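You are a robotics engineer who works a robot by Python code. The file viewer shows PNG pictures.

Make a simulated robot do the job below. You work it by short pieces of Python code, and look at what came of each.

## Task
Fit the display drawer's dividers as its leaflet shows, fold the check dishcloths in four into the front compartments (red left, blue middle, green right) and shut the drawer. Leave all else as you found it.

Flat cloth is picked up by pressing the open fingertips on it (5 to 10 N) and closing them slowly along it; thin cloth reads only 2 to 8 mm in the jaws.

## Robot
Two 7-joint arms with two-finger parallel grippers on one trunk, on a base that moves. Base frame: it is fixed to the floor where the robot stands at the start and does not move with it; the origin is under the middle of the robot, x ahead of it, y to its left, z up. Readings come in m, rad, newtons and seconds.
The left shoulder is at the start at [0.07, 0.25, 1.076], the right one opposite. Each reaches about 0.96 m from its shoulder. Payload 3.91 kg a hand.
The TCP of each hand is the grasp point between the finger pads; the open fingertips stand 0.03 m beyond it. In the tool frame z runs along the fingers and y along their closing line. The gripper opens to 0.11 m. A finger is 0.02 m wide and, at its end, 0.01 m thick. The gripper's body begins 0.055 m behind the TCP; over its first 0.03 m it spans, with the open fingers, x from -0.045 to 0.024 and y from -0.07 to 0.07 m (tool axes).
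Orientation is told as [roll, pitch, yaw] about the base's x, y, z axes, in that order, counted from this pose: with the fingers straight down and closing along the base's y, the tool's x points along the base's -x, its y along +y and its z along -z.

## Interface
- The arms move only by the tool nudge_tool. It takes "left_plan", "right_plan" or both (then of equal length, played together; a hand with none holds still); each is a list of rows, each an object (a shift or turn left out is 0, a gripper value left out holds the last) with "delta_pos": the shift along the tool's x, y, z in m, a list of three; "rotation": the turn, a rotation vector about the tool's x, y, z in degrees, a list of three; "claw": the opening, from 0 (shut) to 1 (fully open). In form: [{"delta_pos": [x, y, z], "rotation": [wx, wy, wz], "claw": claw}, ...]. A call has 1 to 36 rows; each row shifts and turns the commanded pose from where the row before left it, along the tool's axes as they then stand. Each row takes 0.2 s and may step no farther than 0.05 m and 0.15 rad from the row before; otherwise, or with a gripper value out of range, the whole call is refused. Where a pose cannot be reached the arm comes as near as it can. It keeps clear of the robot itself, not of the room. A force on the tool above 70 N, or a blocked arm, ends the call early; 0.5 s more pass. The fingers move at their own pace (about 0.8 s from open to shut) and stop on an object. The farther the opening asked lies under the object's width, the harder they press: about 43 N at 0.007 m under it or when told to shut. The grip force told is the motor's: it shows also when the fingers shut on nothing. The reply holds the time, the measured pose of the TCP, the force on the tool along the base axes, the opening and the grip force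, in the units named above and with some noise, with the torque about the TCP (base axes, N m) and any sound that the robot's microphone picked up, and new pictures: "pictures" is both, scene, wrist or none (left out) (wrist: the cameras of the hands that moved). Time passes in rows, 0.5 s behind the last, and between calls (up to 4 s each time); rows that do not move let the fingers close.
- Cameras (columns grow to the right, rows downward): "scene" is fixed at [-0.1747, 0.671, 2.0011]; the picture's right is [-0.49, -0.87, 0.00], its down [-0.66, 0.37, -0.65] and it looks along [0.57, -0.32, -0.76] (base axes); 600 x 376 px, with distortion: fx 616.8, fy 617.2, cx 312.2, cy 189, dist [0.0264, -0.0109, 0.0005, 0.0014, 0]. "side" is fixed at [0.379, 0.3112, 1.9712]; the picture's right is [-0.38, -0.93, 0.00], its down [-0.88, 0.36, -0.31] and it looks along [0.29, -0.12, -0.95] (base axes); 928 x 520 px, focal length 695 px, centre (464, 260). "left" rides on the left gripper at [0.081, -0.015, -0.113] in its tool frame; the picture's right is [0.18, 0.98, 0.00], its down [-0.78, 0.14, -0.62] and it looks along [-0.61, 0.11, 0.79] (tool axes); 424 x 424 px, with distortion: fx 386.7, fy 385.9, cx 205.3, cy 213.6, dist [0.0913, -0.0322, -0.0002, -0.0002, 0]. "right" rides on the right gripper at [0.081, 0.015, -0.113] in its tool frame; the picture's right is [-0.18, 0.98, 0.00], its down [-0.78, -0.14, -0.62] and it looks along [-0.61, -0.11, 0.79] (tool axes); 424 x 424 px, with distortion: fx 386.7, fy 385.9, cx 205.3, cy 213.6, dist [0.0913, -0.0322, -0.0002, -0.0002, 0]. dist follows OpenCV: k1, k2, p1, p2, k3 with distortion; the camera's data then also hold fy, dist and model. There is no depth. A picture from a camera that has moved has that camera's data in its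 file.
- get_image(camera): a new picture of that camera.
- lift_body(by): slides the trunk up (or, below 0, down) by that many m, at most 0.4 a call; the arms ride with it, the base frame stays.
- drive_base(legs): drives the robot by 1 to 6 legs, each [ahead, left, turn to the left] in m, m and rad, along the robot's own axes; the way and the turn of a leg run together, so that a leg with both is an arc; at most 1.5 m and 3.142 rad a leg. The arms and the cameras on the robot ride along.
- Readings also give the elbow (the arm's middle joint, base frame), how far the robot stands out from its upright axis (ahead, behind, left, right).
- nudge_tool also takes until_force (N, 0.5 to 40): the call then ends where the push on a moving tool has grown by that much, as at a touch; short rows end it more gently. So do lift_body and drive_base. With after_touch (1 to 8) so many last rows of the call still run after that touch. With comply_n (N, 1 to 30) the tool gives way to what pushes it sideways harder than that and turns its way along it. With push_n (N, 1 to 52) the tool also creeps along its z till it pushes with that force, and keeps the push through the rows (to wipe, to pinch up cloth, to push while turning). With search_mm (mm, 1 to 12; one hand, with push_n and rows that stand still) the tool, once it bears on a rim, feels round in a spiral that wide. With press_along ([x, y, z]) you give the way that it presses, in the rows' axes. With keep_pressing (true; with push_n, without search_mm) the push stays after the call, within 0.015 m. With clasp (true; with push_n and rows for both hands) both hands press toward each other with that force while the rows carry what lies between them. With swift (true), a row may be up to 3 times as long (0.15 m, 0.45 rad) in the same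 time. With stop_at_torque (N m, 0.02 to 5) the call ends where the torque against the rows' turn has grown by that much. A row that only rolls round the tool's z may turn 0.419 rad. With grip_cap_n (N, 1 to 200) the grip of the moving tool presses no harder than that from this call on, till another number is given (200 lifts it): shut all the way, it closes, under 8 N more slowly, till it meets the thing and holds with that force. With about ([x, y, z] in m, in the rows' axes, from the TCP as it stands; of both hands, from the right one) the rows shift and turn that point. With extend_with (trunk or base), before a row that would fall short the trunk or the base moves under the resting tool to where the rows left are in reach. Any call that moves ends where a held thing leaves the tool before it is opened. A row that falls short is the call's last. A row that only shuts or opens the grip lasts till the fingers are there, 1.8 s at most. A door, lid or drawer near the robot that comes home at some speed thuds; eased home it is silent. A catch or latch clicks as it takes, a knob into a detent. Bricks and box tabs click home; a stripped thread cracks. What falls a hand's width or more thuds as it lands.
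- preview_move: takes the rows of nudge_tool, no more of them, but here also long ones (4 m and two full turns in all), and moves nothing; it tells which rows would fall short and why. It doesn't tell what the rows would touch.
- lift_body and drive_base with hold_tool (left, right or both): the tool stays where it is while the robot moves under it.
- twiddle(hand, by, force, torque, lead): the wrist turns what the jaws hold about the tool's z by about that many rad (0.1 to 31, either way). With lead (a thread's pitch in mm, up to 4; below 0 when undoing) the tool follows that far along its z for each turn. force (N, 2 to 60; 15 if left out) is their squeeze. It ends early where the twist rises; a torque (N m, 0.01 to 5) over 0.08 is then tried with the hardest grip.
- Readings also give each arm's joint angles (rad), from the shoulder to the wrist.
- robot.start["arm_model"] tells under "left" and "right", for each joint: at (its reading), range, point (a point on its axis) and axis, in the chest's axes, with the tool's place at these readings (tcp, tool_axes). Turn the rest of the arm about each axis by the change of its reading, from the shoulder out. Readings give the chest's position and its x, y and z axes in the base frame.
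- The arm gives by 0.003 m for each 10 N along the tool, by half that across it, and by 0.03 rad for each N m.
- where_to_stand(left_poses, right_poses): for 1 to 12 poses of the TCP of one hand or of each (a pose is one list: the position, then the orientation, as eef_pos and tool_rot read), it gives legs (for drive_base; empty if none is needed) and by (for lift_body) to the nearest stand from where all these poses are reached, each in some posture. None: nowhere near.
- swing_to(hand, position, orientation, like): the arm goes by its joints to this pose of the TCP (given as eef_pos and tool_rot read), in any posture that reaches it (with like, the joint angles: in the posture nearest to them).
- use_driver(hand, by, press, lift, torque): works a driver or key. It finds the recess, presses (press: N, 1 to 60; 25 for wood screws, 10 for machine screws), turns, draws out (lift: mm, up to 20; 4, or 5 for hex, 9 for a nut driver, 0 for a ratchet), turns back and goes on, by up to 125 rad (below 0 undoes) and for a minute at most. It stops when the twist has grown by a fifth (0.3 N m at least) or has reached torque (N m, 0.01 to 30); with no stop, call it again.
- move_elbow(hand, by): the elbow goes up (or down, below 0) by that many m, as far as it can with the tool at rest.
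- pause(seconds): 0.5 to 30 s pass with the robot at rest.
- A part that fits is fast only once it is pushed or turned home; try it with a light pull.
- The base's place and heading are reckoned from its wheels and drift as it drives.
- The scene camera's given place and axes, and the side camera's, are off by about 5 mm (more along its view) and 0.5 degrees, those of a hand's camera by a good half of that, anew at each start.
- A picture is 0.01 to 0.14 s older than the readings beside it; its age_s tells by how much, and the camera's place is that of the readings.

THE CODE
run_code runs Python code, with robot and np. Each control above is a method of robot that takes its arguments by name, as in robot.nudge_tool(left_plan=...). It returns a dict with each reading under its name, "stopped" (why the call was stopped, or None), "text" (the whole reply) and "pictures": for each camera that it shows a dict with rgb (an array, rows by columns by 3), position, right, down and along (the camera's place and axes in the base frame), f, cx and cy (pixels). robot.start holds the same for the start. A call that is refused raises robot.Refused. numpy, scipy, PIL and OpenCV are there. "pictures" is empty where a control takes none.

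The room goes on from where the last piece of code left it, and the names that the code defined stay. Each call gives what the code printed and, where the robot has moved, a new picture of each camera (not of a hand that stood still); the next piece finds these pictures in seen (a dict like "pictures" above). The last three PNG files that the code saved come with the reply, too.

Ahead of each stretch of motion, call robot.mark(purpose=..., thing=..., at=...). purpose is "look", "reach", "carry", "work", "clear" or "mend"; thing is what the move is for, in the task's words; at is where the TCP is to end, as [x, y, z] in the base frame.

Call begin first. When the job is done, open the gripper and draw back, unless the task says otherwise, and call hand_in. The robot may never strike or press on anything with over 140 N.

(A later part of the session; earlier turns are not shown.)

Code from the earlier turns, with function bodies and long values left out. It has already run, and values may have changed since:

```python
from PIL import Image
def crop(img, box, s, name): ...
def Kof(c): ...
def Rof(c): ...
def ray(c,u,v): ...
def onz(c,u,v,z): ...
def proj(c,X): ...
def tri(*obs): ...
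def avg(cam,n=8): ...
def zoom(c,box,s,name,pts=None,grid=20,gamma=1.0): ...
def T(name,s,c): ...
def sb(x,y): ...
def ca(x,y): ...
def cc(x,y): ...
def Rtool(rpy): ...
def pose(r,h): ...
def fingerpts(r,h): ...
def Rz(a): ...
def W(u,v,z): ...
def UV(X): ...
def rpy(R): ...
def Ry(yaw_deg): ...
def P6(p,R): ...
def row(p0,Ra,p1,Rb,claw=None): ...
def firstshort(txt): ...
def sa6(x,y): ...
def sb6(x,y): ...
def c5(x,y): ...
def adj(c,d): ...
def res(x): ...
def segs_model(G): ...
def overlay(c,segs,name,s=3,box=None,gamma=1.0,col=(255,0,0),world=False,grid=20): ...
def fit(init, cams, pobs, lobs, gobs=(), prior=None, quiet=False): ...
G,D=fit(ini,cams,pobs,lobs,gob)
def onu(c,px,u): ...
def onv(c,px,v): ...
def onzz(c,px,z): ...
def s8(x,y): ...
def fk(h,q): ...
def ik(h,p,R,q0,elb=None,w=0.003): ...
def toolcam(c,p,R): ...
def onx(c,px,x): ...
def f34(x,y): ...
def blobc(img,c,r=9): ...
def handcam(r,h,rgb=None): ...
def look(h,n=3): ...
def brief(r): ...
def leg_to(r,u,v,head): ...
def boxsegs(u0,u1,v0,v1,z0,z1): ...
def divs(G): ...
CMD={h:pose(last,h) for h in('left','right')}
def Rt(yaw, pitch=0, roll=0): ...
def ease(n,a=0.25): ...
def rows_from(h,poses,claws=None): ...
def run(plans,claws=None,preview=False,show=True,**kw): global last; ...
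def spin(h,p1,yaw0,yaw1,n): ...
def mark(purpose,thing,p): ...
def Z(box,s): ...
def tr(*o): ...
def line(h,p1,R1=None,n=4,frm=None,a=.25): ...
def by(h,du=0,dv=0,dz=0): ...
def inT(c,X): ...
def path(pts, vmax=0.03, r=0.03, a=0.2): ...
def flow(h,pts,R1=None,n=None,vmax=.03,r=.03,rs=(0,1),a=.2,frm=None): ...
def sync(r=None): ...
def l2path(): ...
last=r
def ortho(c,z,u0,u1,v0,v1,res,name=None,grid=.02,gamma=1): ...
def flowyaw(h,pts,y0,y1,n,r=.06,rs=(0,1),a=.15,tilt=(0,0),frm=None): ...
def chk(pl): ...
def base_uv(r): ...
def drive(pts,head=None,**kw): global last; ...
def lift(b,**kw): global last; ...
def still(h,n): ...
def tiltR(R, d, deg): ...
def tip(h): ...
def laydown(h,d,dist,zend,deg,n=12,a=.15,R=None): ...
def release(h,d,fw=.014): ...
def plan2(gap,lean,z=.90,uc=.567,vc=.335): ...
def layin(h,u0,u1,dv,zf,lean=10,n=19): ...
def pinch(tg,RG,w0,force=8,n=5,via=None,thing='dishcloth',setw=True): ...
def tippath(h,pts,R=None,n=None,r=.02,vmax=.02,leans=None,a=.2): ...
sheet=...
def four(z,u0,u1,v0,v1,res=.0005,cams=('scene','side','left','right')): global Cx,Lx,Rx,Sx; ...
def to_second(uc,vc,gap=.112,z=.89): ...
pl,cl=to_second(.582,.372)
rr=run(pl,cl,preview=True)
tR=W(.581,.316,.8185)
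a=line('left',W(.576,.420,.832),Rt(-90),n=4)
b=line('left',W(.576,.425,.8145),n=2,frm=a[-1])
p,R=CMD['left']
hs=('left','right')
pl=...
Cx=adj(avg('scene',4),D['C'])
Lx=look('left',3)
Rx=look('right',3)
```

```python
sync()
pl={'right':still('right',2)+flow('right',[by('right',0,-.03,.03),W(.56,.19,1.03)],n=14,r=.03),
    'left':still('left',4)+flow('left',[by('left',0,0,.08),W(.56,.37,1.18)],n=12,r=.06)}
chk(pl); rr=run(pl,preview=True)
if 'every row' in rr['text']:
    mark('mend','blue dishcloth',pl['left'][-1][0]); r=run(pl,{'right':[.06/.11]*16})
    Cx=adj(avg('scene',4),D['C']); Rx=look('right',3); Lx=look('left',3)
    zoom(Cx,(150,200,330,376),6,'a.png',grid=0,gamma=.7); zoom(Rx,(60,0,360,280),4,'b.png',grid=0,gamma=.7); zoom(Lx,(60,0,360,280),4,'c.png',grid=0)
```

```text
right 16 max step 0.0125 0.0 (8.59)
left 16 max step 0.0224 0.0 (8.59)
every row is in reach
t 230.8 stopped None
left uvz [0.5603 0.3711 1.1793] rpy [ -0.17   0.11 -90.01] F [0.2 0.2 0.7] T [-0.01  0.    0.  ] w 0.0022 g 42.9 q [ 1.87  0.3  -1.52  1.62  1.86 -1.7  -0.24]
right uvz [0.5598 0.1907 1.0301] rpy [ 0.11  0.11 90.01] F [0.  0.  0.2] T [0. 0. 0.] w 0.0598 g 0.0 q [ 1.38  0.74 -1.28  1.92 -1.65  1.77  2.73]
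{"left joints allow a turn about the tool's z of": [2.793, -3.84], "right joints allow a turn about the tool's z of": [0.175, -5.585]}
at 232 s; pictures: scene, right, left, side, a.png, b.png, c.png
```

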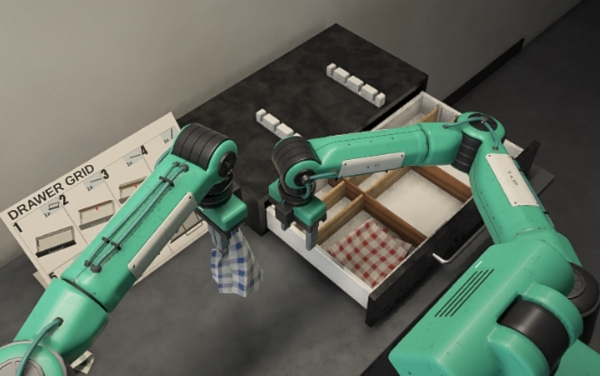

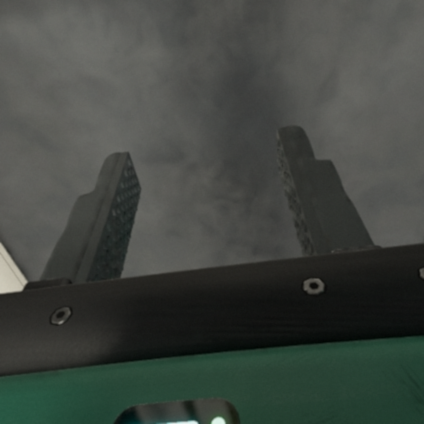

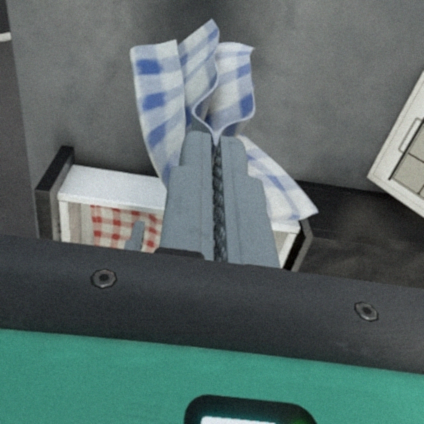

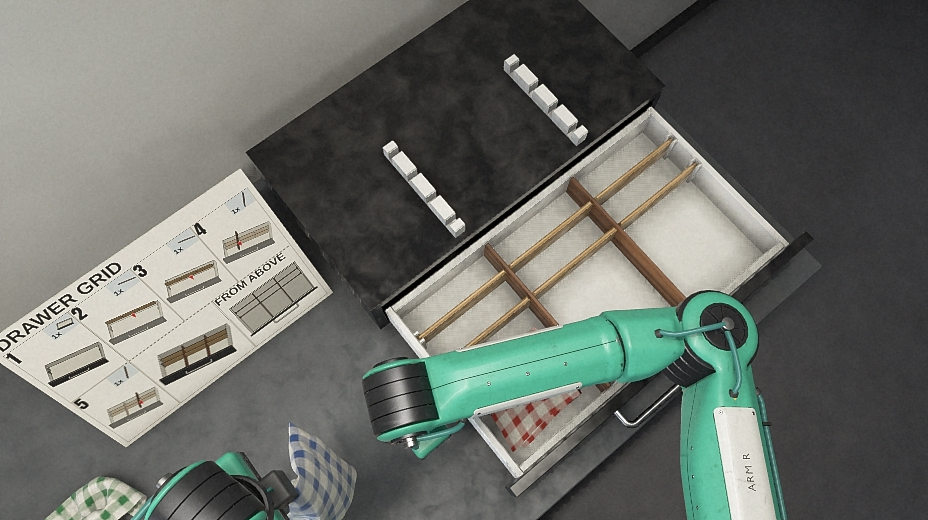

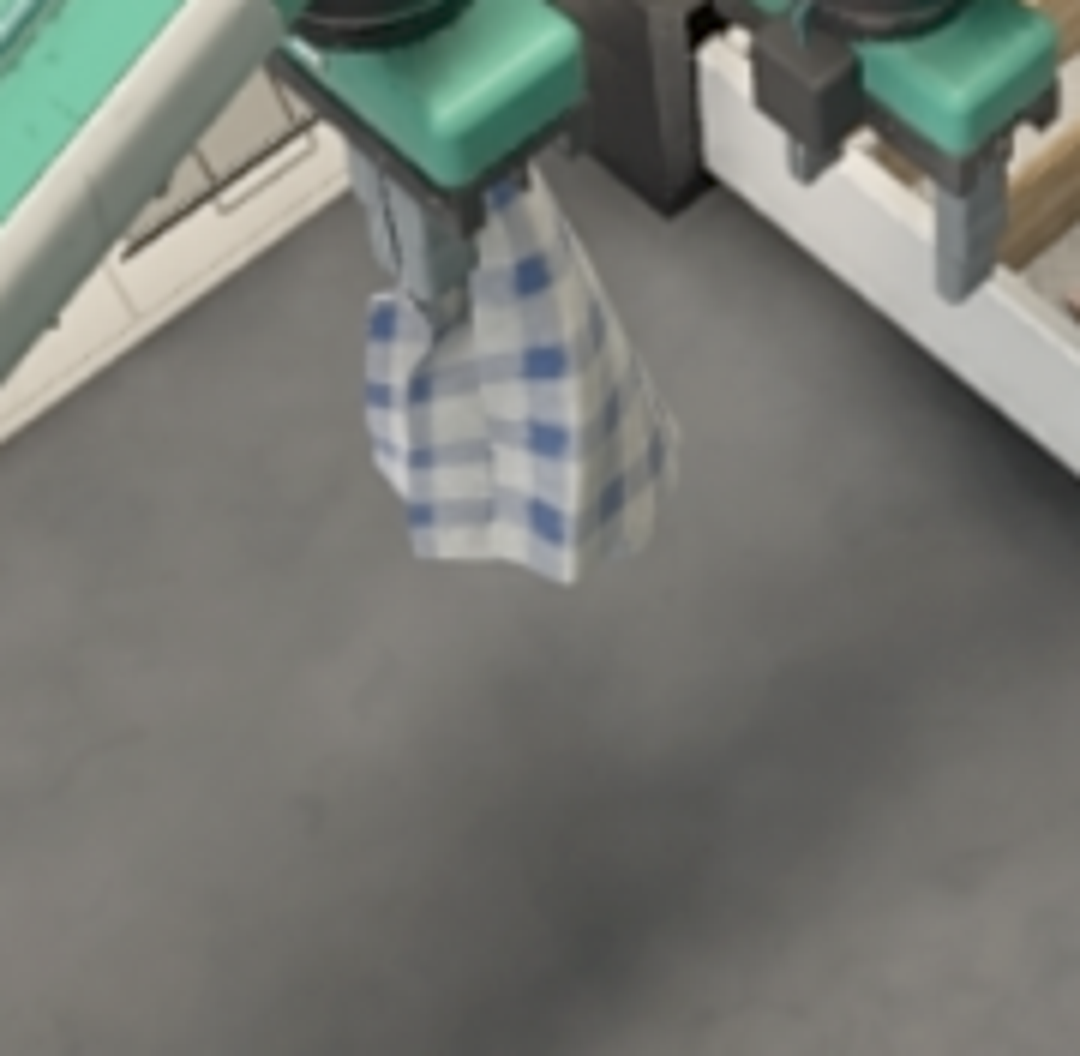

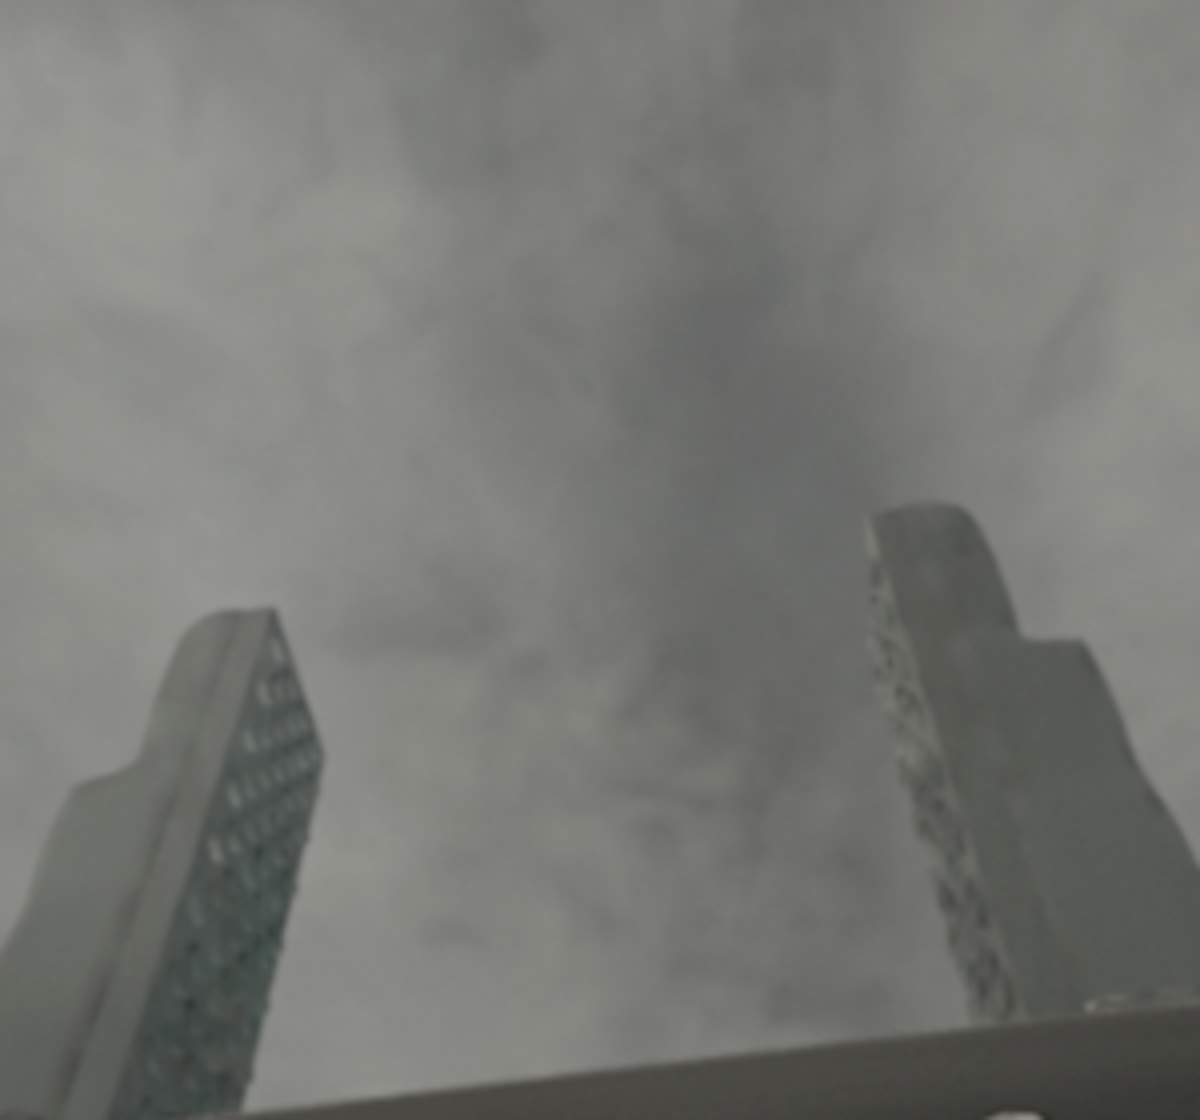

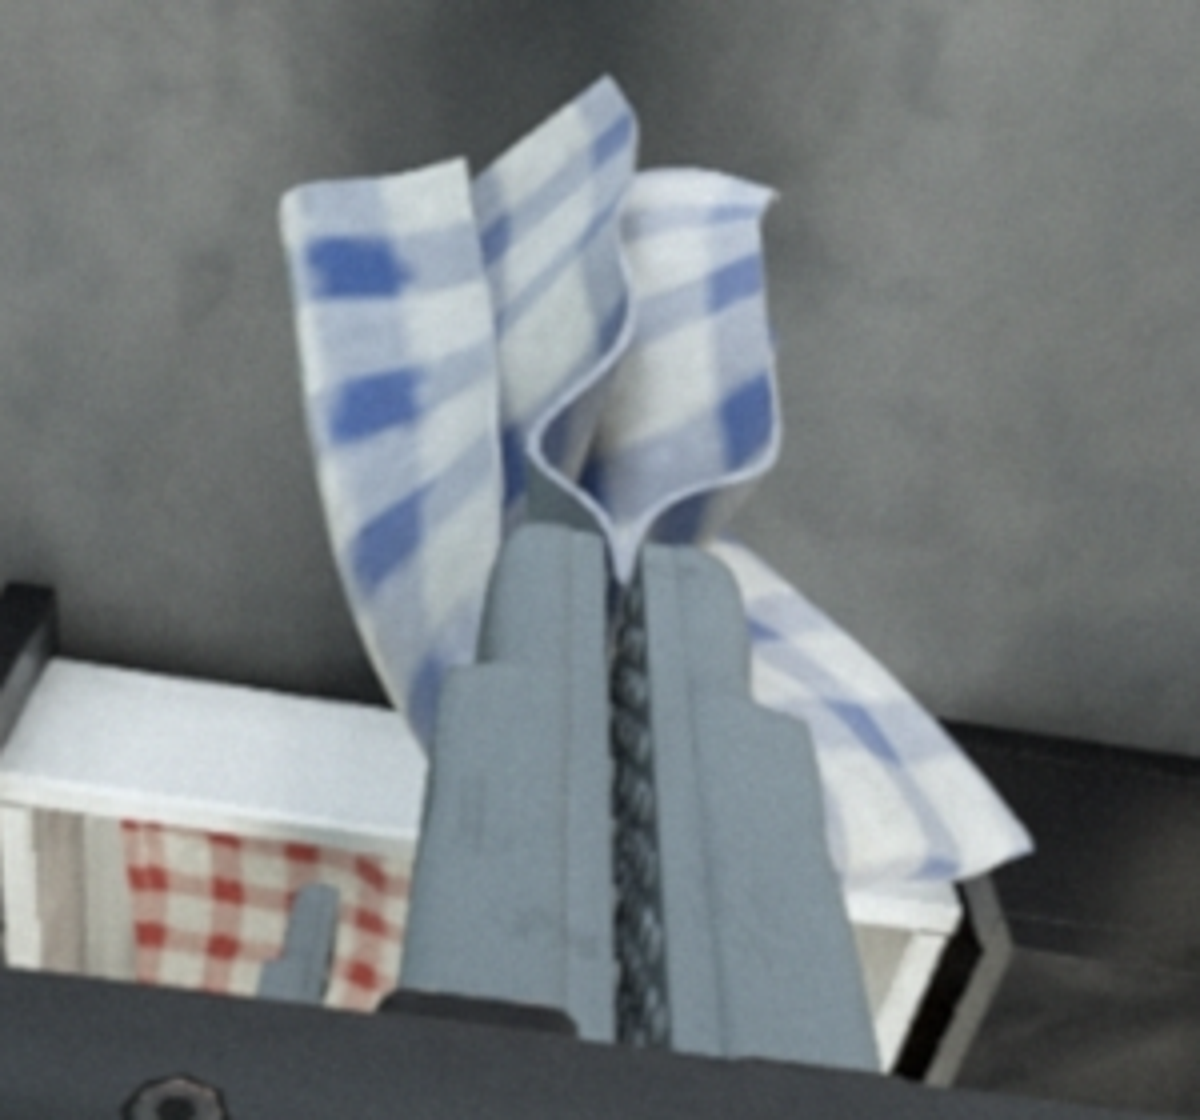

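```python
Cx=adj(avg('scene',4),D['C']); Sx=adj(avg('side',4),D['S']); Lx=look('left',3); Rx=look('right',3)
Image.fromarray(Cx['rgb']).resize((1200,752),Image.BICUBIC).save('a.png')
Image.fromarray(Sx['rgb']).resize((1392,780),Image.BICUBIC).save('b.png')
sheet([Image.fromarray(Lx['rgb']).resize((700,700),Image.BICUBIC),Image.fromarray(Rx['rgb']).resize((700,700),Image.BICUBIC)],'c.png')
brief(last)
```

```text
t 230.8 stopped None
left uvz [0.5603 0.3711 1.1793] rpy [ -0.17   0.11 -90.01] F [0.2 0.2 0.7] T [-0.01  0.    0.  ] w 0.0022 g 42.9 q [ 1.87  0.3  -1.52  1.62  1.86 -1.7  -0.24]
right uvz [0.5598 0.1907 1.0301] rpy [ 0.11  0.11 90.01] F [0.  0.  0.2] T [0. 0. 0.] w 0.0598 g 0.0 q [ 1.38  0.74 -1.28  1.92 -1.65  1.77  2.73]
{"left joints allow a turn about the tool's z of": [2.793, -3.84], "right joints allow a turn about the tool's z of": [0.175, -5.585]}
at 232 s; pictures: a.png, b.png, c.png
```

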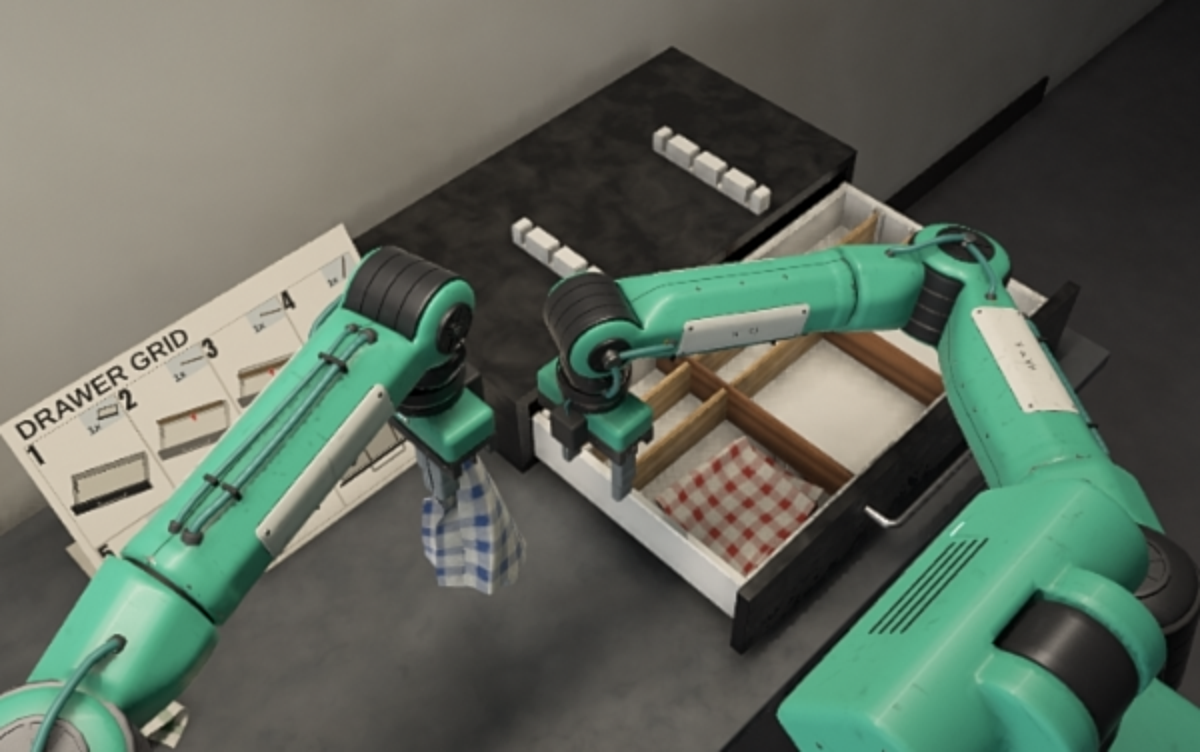

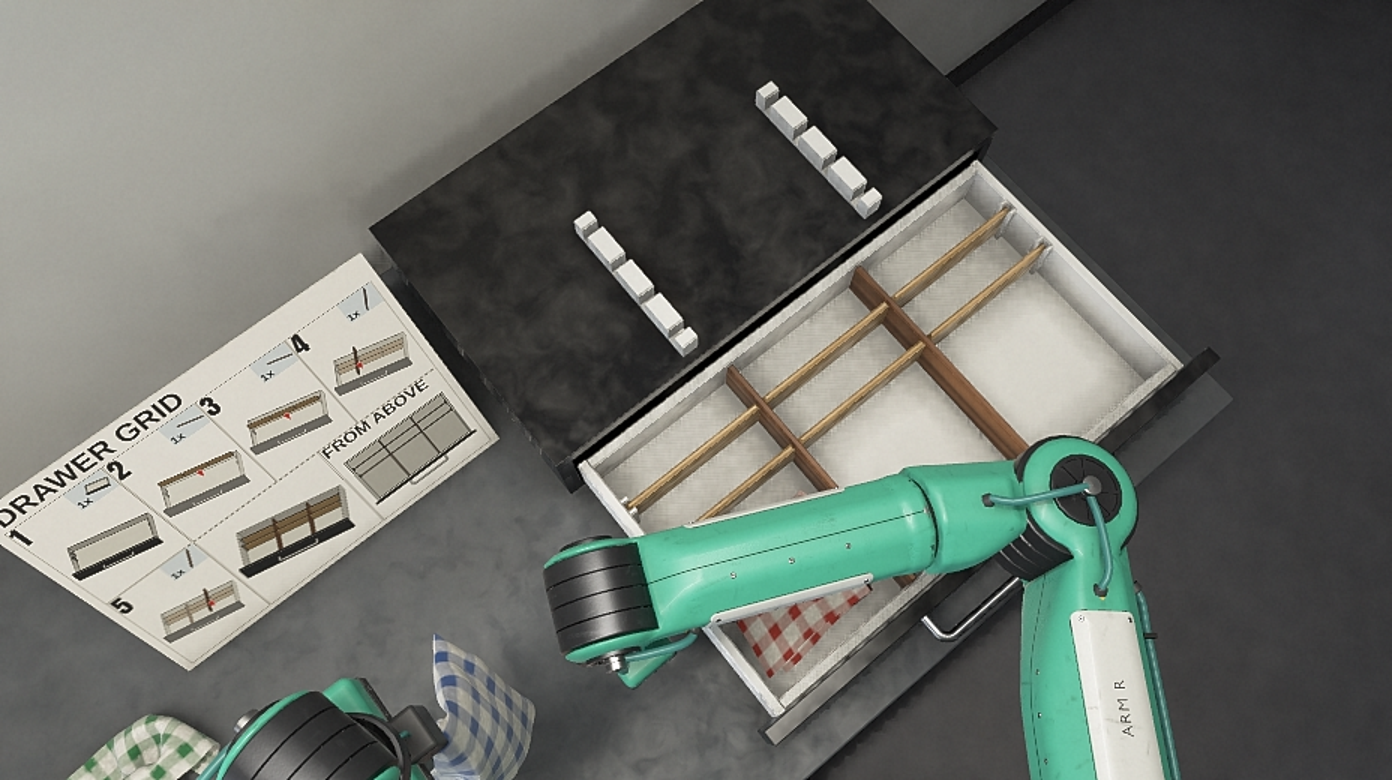

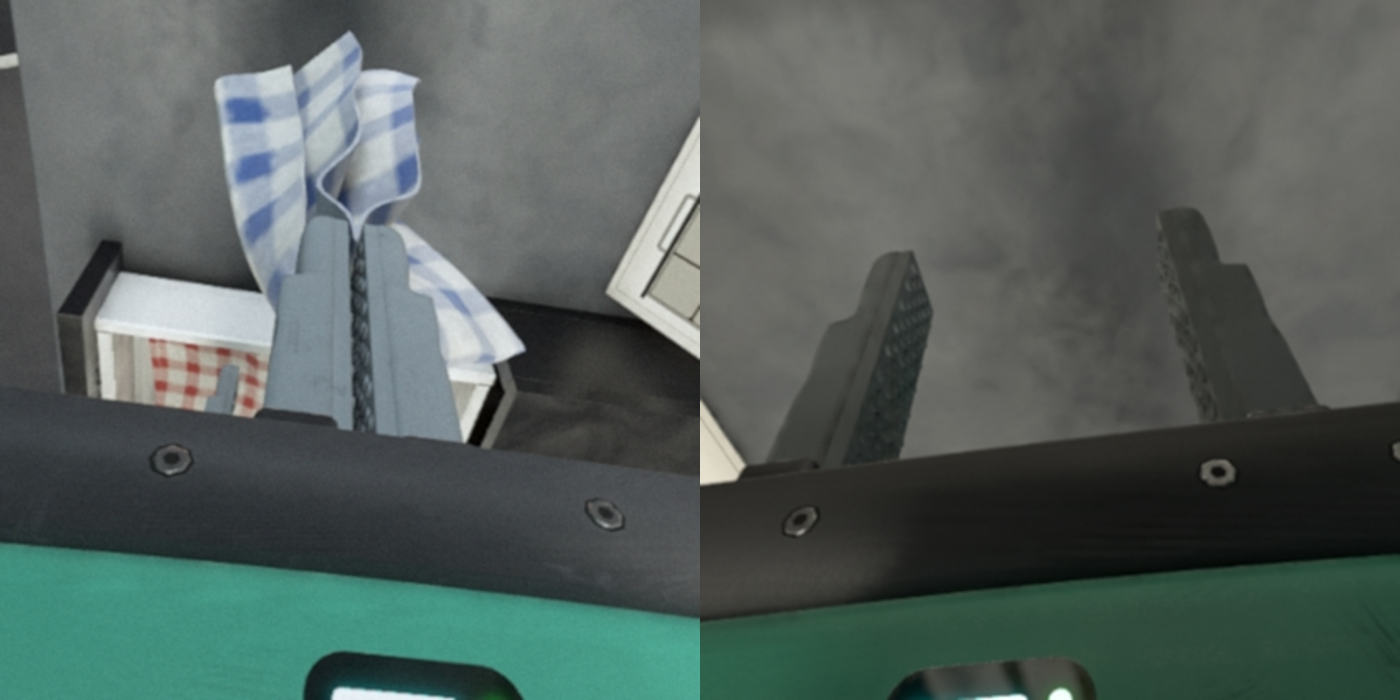

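```python
Cx=adj(avg('scene',12),D['C']); Sx=adj(avg('side',10),D['S']); Lx=look('left',8)
zoom(Cx,(190,205,290,310),9,'a.png',grid=10)
zoom(Sx,(260,400,380,520),8,'b.png',grid=10)
zoom(Lx,(110,0,340,240),4.5,'c.png',grid=20)
```

```text
at 232 s; pictures: a.png, b.png, c.png
```

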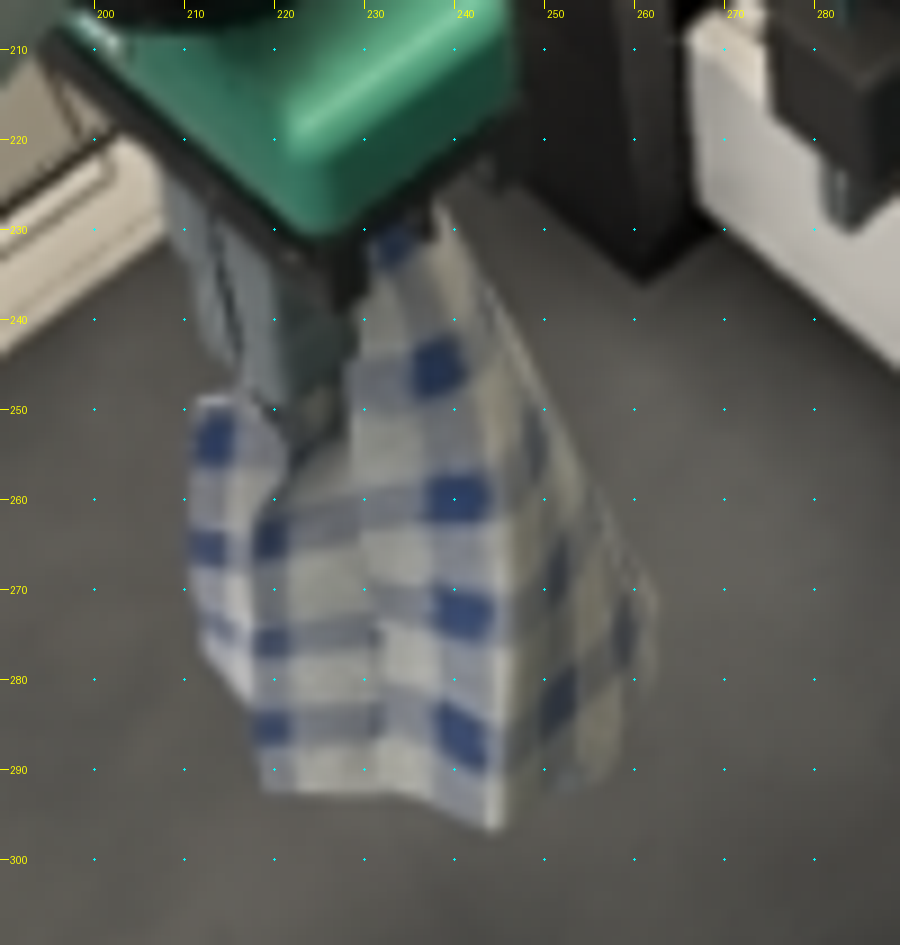

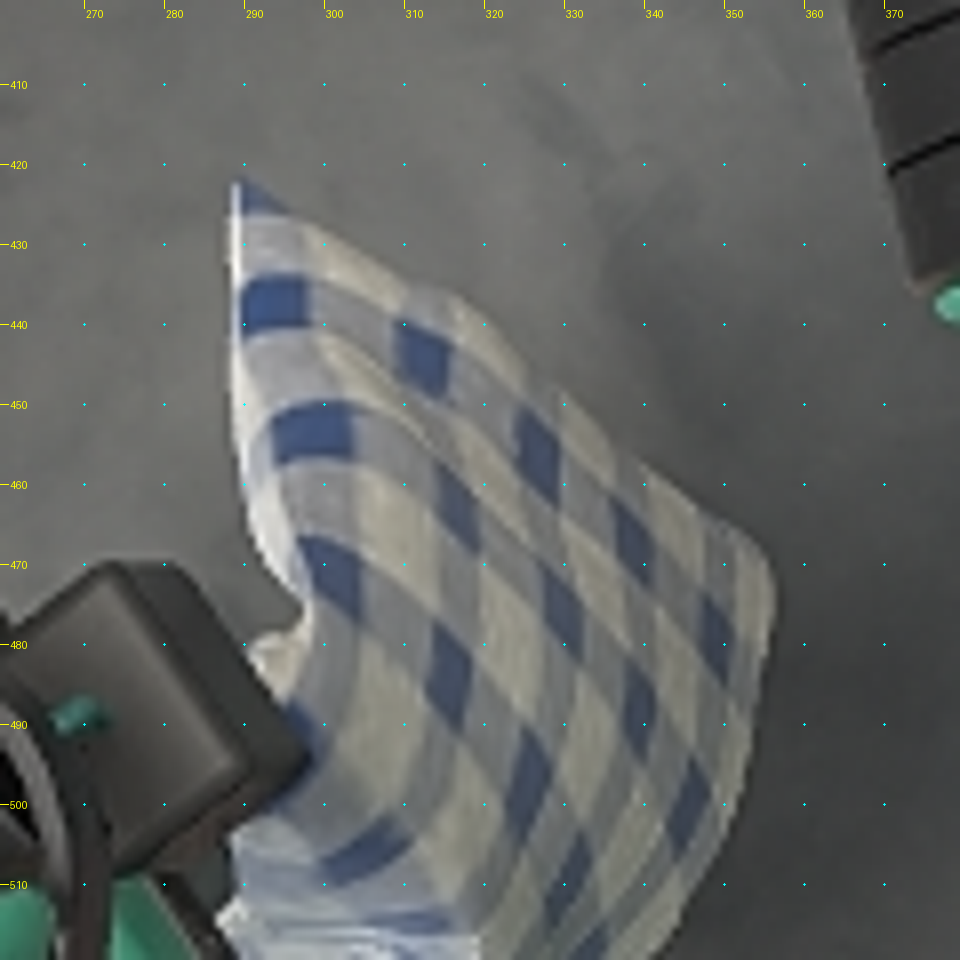

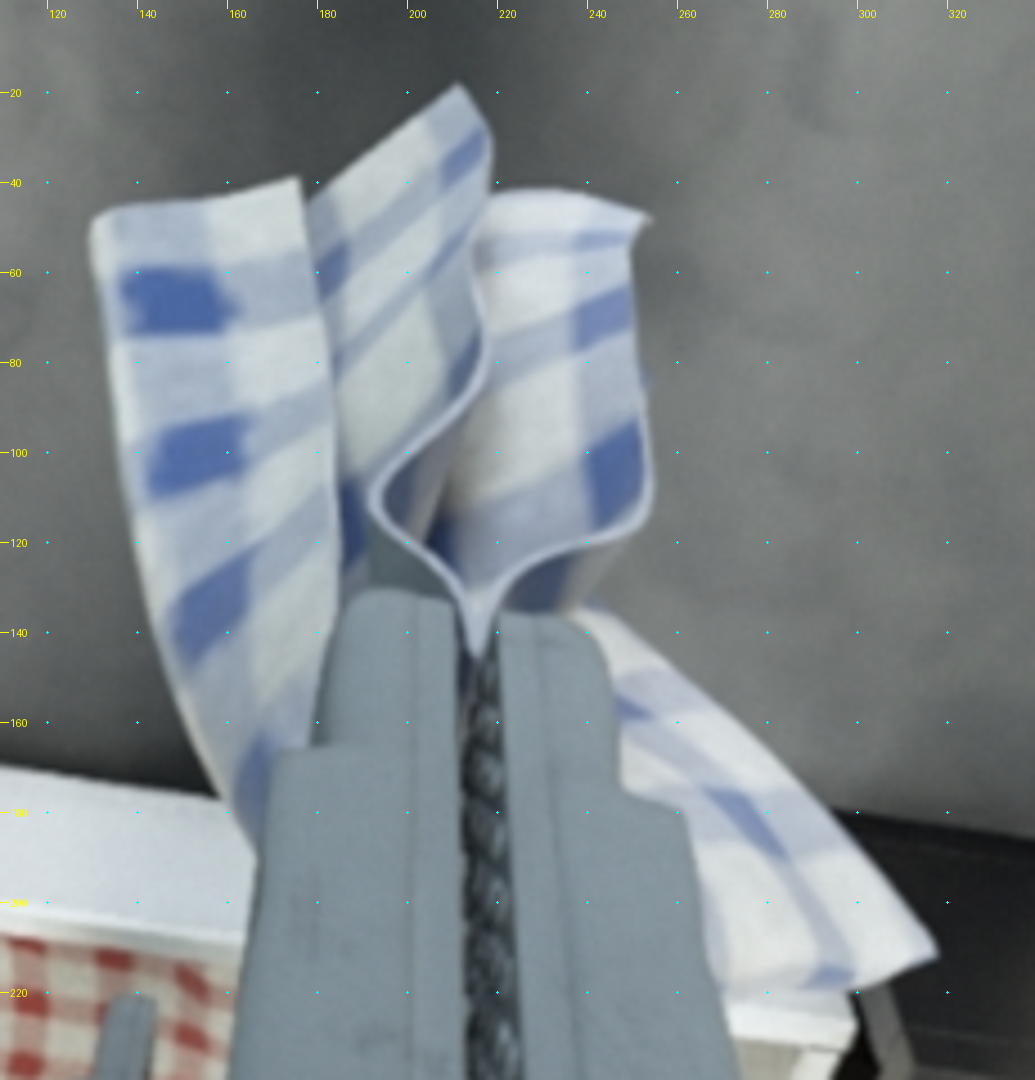

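```python
print('corner +u',tr((Sx,(289,422)),(Lx,(317,212))))
print('corner -u outer',tr((Cx,(231.5,293)),(Lx,(176,39))))
for a,b in [((241,286),(148,67)),((241,272),(153,100)),((240,259),(157,135)),((238,245),(168,170))]:
    print('s1',tr((Cx,a),(Lx,b)))
print('crease bottom',tr((Cx,(244.5,297)),(Lx,(130,48))))
print('inner corner -u',tr((Cx,(219,292)),(Lx,(211,18))))
print('inner corner +u',tr((Cx,(218,283)),(Lx,(254,48))))
for a,b in [((233,232),(306,505)),((233,232),(297,493)),((238,245),(306,505)),((233,232),(303,515))]:
    print(a,b,tr((Cx,a),(Sx,b)))
print('fold apex',tr((Cx,(262,272)),(Sx,(353,500))),tr((Cx,(262,272)),(Sx,(342,518))),tr((Cx,(262,272)),(Sx,(356,473))))
```

```text
corner +u (array([0.6413, 0.312 , 1.0941]), [0.0007, 0.0007])
corner -u outer (array([0.5364, 0.3802, 1.0311]), [0.0016, 0.0016])
s1 (array([0.5228, 0.3673, 1.0542]), [0.0023, 0.0023])
s1 (array([0.5296, 0.3585, 1.0813]), [0.0028, 0.0028])
s1 (array([0.5355, 0.3521, 1.1088]), [0.0026, 0.0026])
s1 (array([0.5444, 0.3464, 1.1337]), [0.0039, 0.0039])
crease bottom (array([0.5096, 0.3717, 1.0384]), [0.0017, 0.0017])
inner corner -u (array([0.5555, 0.3947, 1.029 ]), [0.0022, 0.0022])
inner corner +u (array([0.5911, 0.3735, 0.9945]), [0.0031, 0.0031])
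(233, 232) (306, 505) (array([0.5459, 0.3418, 1.1691]), [0.0063, 0.0063])
(233, 232) (297, 493) (array([0.559 , 0.3403, 1.1572]), [0.0, 0.0])
(238, 245) (306, 505) (array([0.5449, 0.3436, 1.1365]), [0.0001, 0.0001])
(233, 232) (303, 515) (array([0.5379, 0.3475, 1.182 ]), [0.006, 0.006])
fold apex (array([0.5243, 0.3125, 1.0409]), [0.0014, 0.0014]) (array([0.5103, 0.328 , 1.0739]), [0.0027, 0.0027]) (array([0.5518, 0.2941, 0.9919]), [0.0007, 0.0007])
at 232 s; pictures: none, as the robot has not moved
```

```python
sync()
RB=tiltR(Rt(160),(.94,-.34),40); zb=RB[:,2]
edge=W(.625,.318,1.108); g=edge-.006*zb
pl={'right':flow('right',[W(.665,.225,1.135),g-.055*zb,g],RB,n=14,r=.05,rs=(0,.75))}
chk(pl); r=run(pl,preview=True); print(UV(zb),UV(g))
```

```text
right 14 max step 0.0234 9.31 (8.59)
every row is in reach
[-0.6045  0.2186 -0.766 ] [0.6286 0.3167 1.1126]
at 232 s; pictures: scene, side
```

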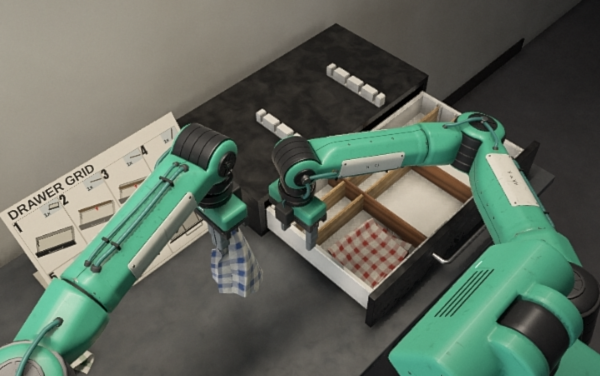

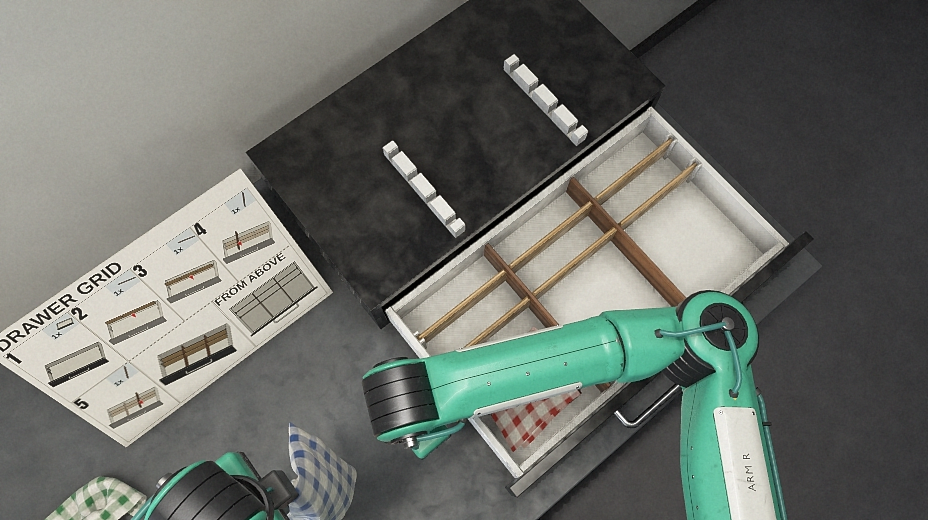

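```python
pl={'right':flow('right',[W(.665,.225,1.135),g-.055*zb,g],RB,n=16,r=.05,rs=(0,.78))}
chk(pl); mark('mend','blue dishcloth',g)
r=run(pl,{'right':[.06/.11]*16})
Rx=look('right',3); Lx=look('left',3)
sheet([Image.fromarray(Lx['rgb']).resize((700,700),Image.BICUBIC),Image.fromarray(Rx['rgb']).resize((700,700),Image.BICUBIC)],'c.png')
```

```text
right 16 max step 0.0204 7.82 (8.59)
t 236.0 stopped None
left uvz [0.5601 0.3714 1.1795] rpy [ -0.17   0.   -90.01] F [0.1 0.1 0.4] T [-0.02 -0.    0.01] w 0.0022 g 43.3 q [ 1.87  0.3  -1.52  1.62  1.87 -1.7  -0.24]
right uvz [0.6275 0.316  1.1124] rpy [  0.23 -39.82 159.91] F [0.1 1.  1. ] T [-0.15 -0.07  0.08] w 0.0598 g 0.1 q [ 1.7   0.32 -1.63  1.13 -0.8   1.85  1.28]
{"right joints allow a turn about the tool's z of": [2.094, -4.363]}
at 236 s; pictures: scene, right, side, c.png
```

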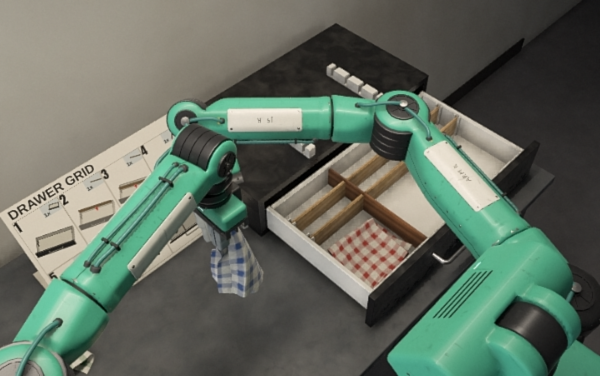

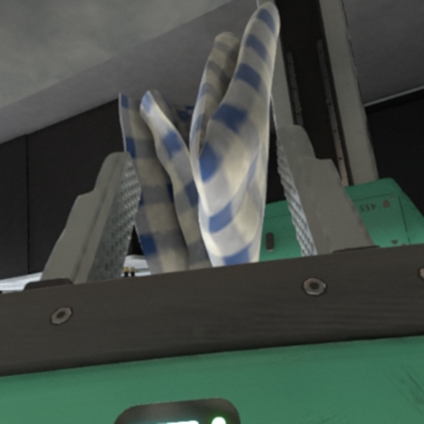

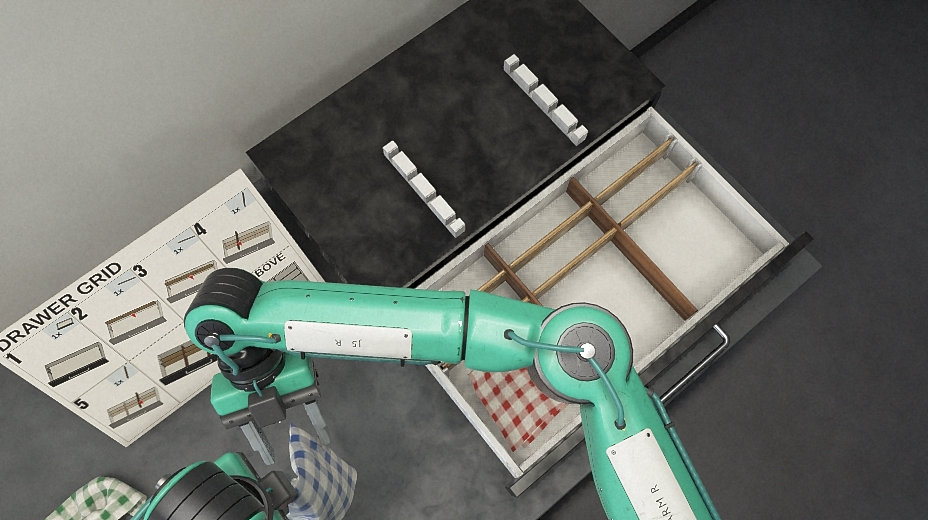

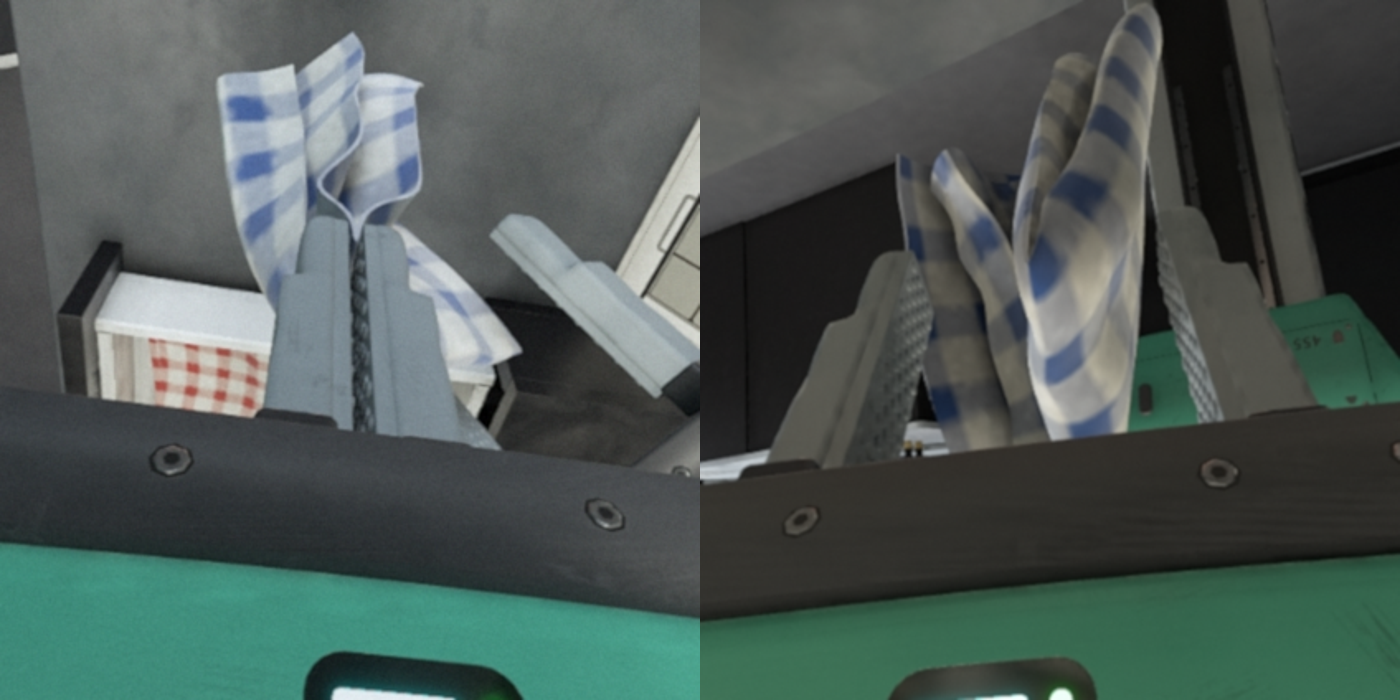

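```python
n=20
RR=tiltR(Rt(100),(-1,-.3),15)
pr=still('right',5)+tippath('right',[W(.62,.235,1.03),W(.50,.225,.995),W(.45,.265,.96)],RR,n=n,r=.06)
pL=still('left',5)+flowyaw('left',[W(.53,.41,1.17)],-90,-180,n,rs=(.1,1))
pl={'left':pL,'right':pr}; chk(pl)
print(np.round([np.linalg.norm(a[0]+.03*a[1][:,2]-b[0]-.03*b[1][:,2]) for a,b in zip(pL,pr)],3))
cl={'right':[.03/.11,0]+[None]*(n+3)}
r=run(pl,cl,preview=True)
if 'every row is in reach' in r['text']:
    mark('mend','blue dishcloth',pr[-1][0]); r=run(pl,cl)
```

```text
left 25 max step 0.0029 5.82 (8.59)
right 25 max step 0.0189 4.66 (8.59)
[0.092 0.092 0.092 0.092 0.092 0.096 0.102 0.113 0.129 0.147 0.164 0.18  0.192 0.201 0.207 0.211 0.216 0.221 0.226 0.231 0.235 0.239 0.242 0.243
 0.245]
every row is in reach
t 241.8 stopped stopped in row 23 (right hand): the held thing left the tool; the commanded pose is now the measured one
left uvz [0.5324 0.4063 1.1718] rpy [  -0.17    0.11 -171.94] F [0.2 0.  0.3] T [-0.01  0.01  0.03] w 0.0018 g 43.2 q [ 1.77  0.4  -1.39  1.77  1.8  -1.79 -1.6 ]
right uvz [0.4567 0.251  0.9978] rpy [-12.61  -3.61 104.57] F [-0.1 -0.5 -0.6] T [ 0.08 -0.02  0.01] w 0.0 g 33.0 q [ 1.8   0.73 -1.88  2.31 -1.76  1.23  2.95]
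{"left joints allow a turn about the tool's z of": [1.396, -5.236], "right joints allow a turn about the tool's z of": [0.0, -5.934], 'stopped in row 23 (right hand)': 'the held thing left the tool; the commanded pose is now the measured one'}
at 242 s; pictures: scene, right, left, side
```

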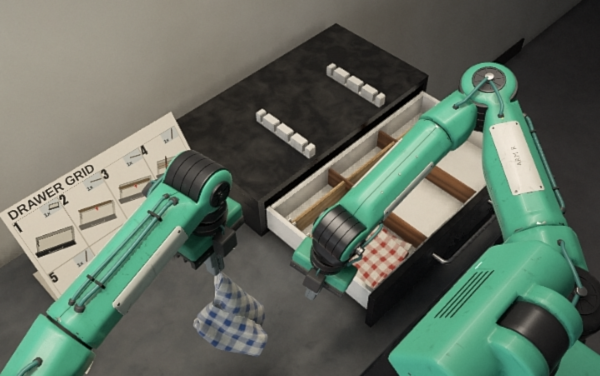

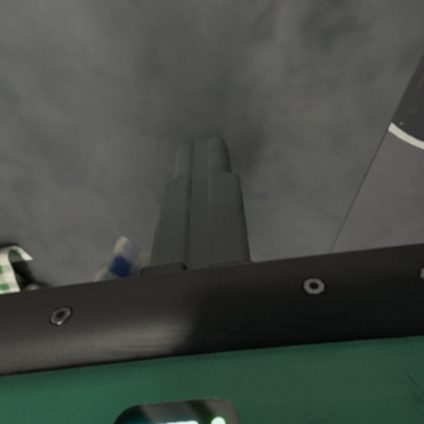

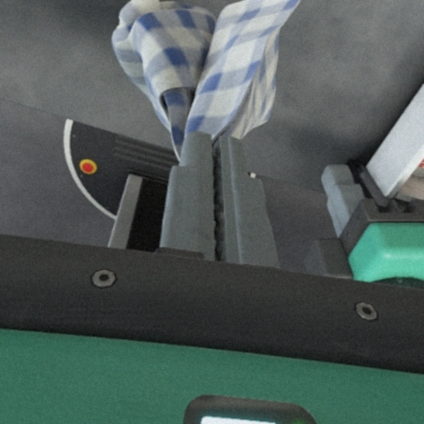

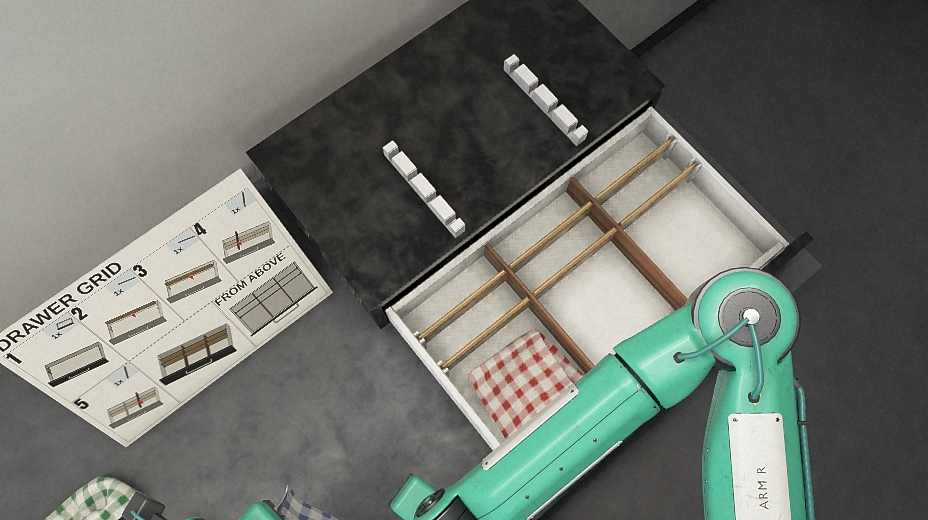

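```python
Cx=adj(avg('scene',12),D['C']); Sx=adj(avg('side',6),D['S']); Lx=look('left',6); Rx=look('right',4)
zoom(Cx,(170,250,290,376),8,'a.png',grid=10)
zoom(Lx,(60,0,340,240),4,'c.png',grid=20)
zoom(Rx,(0,150,250,350),4,'b.png',grid=20)
```

```text
at 246 s; pictures: a.png, c.png, b.png
```

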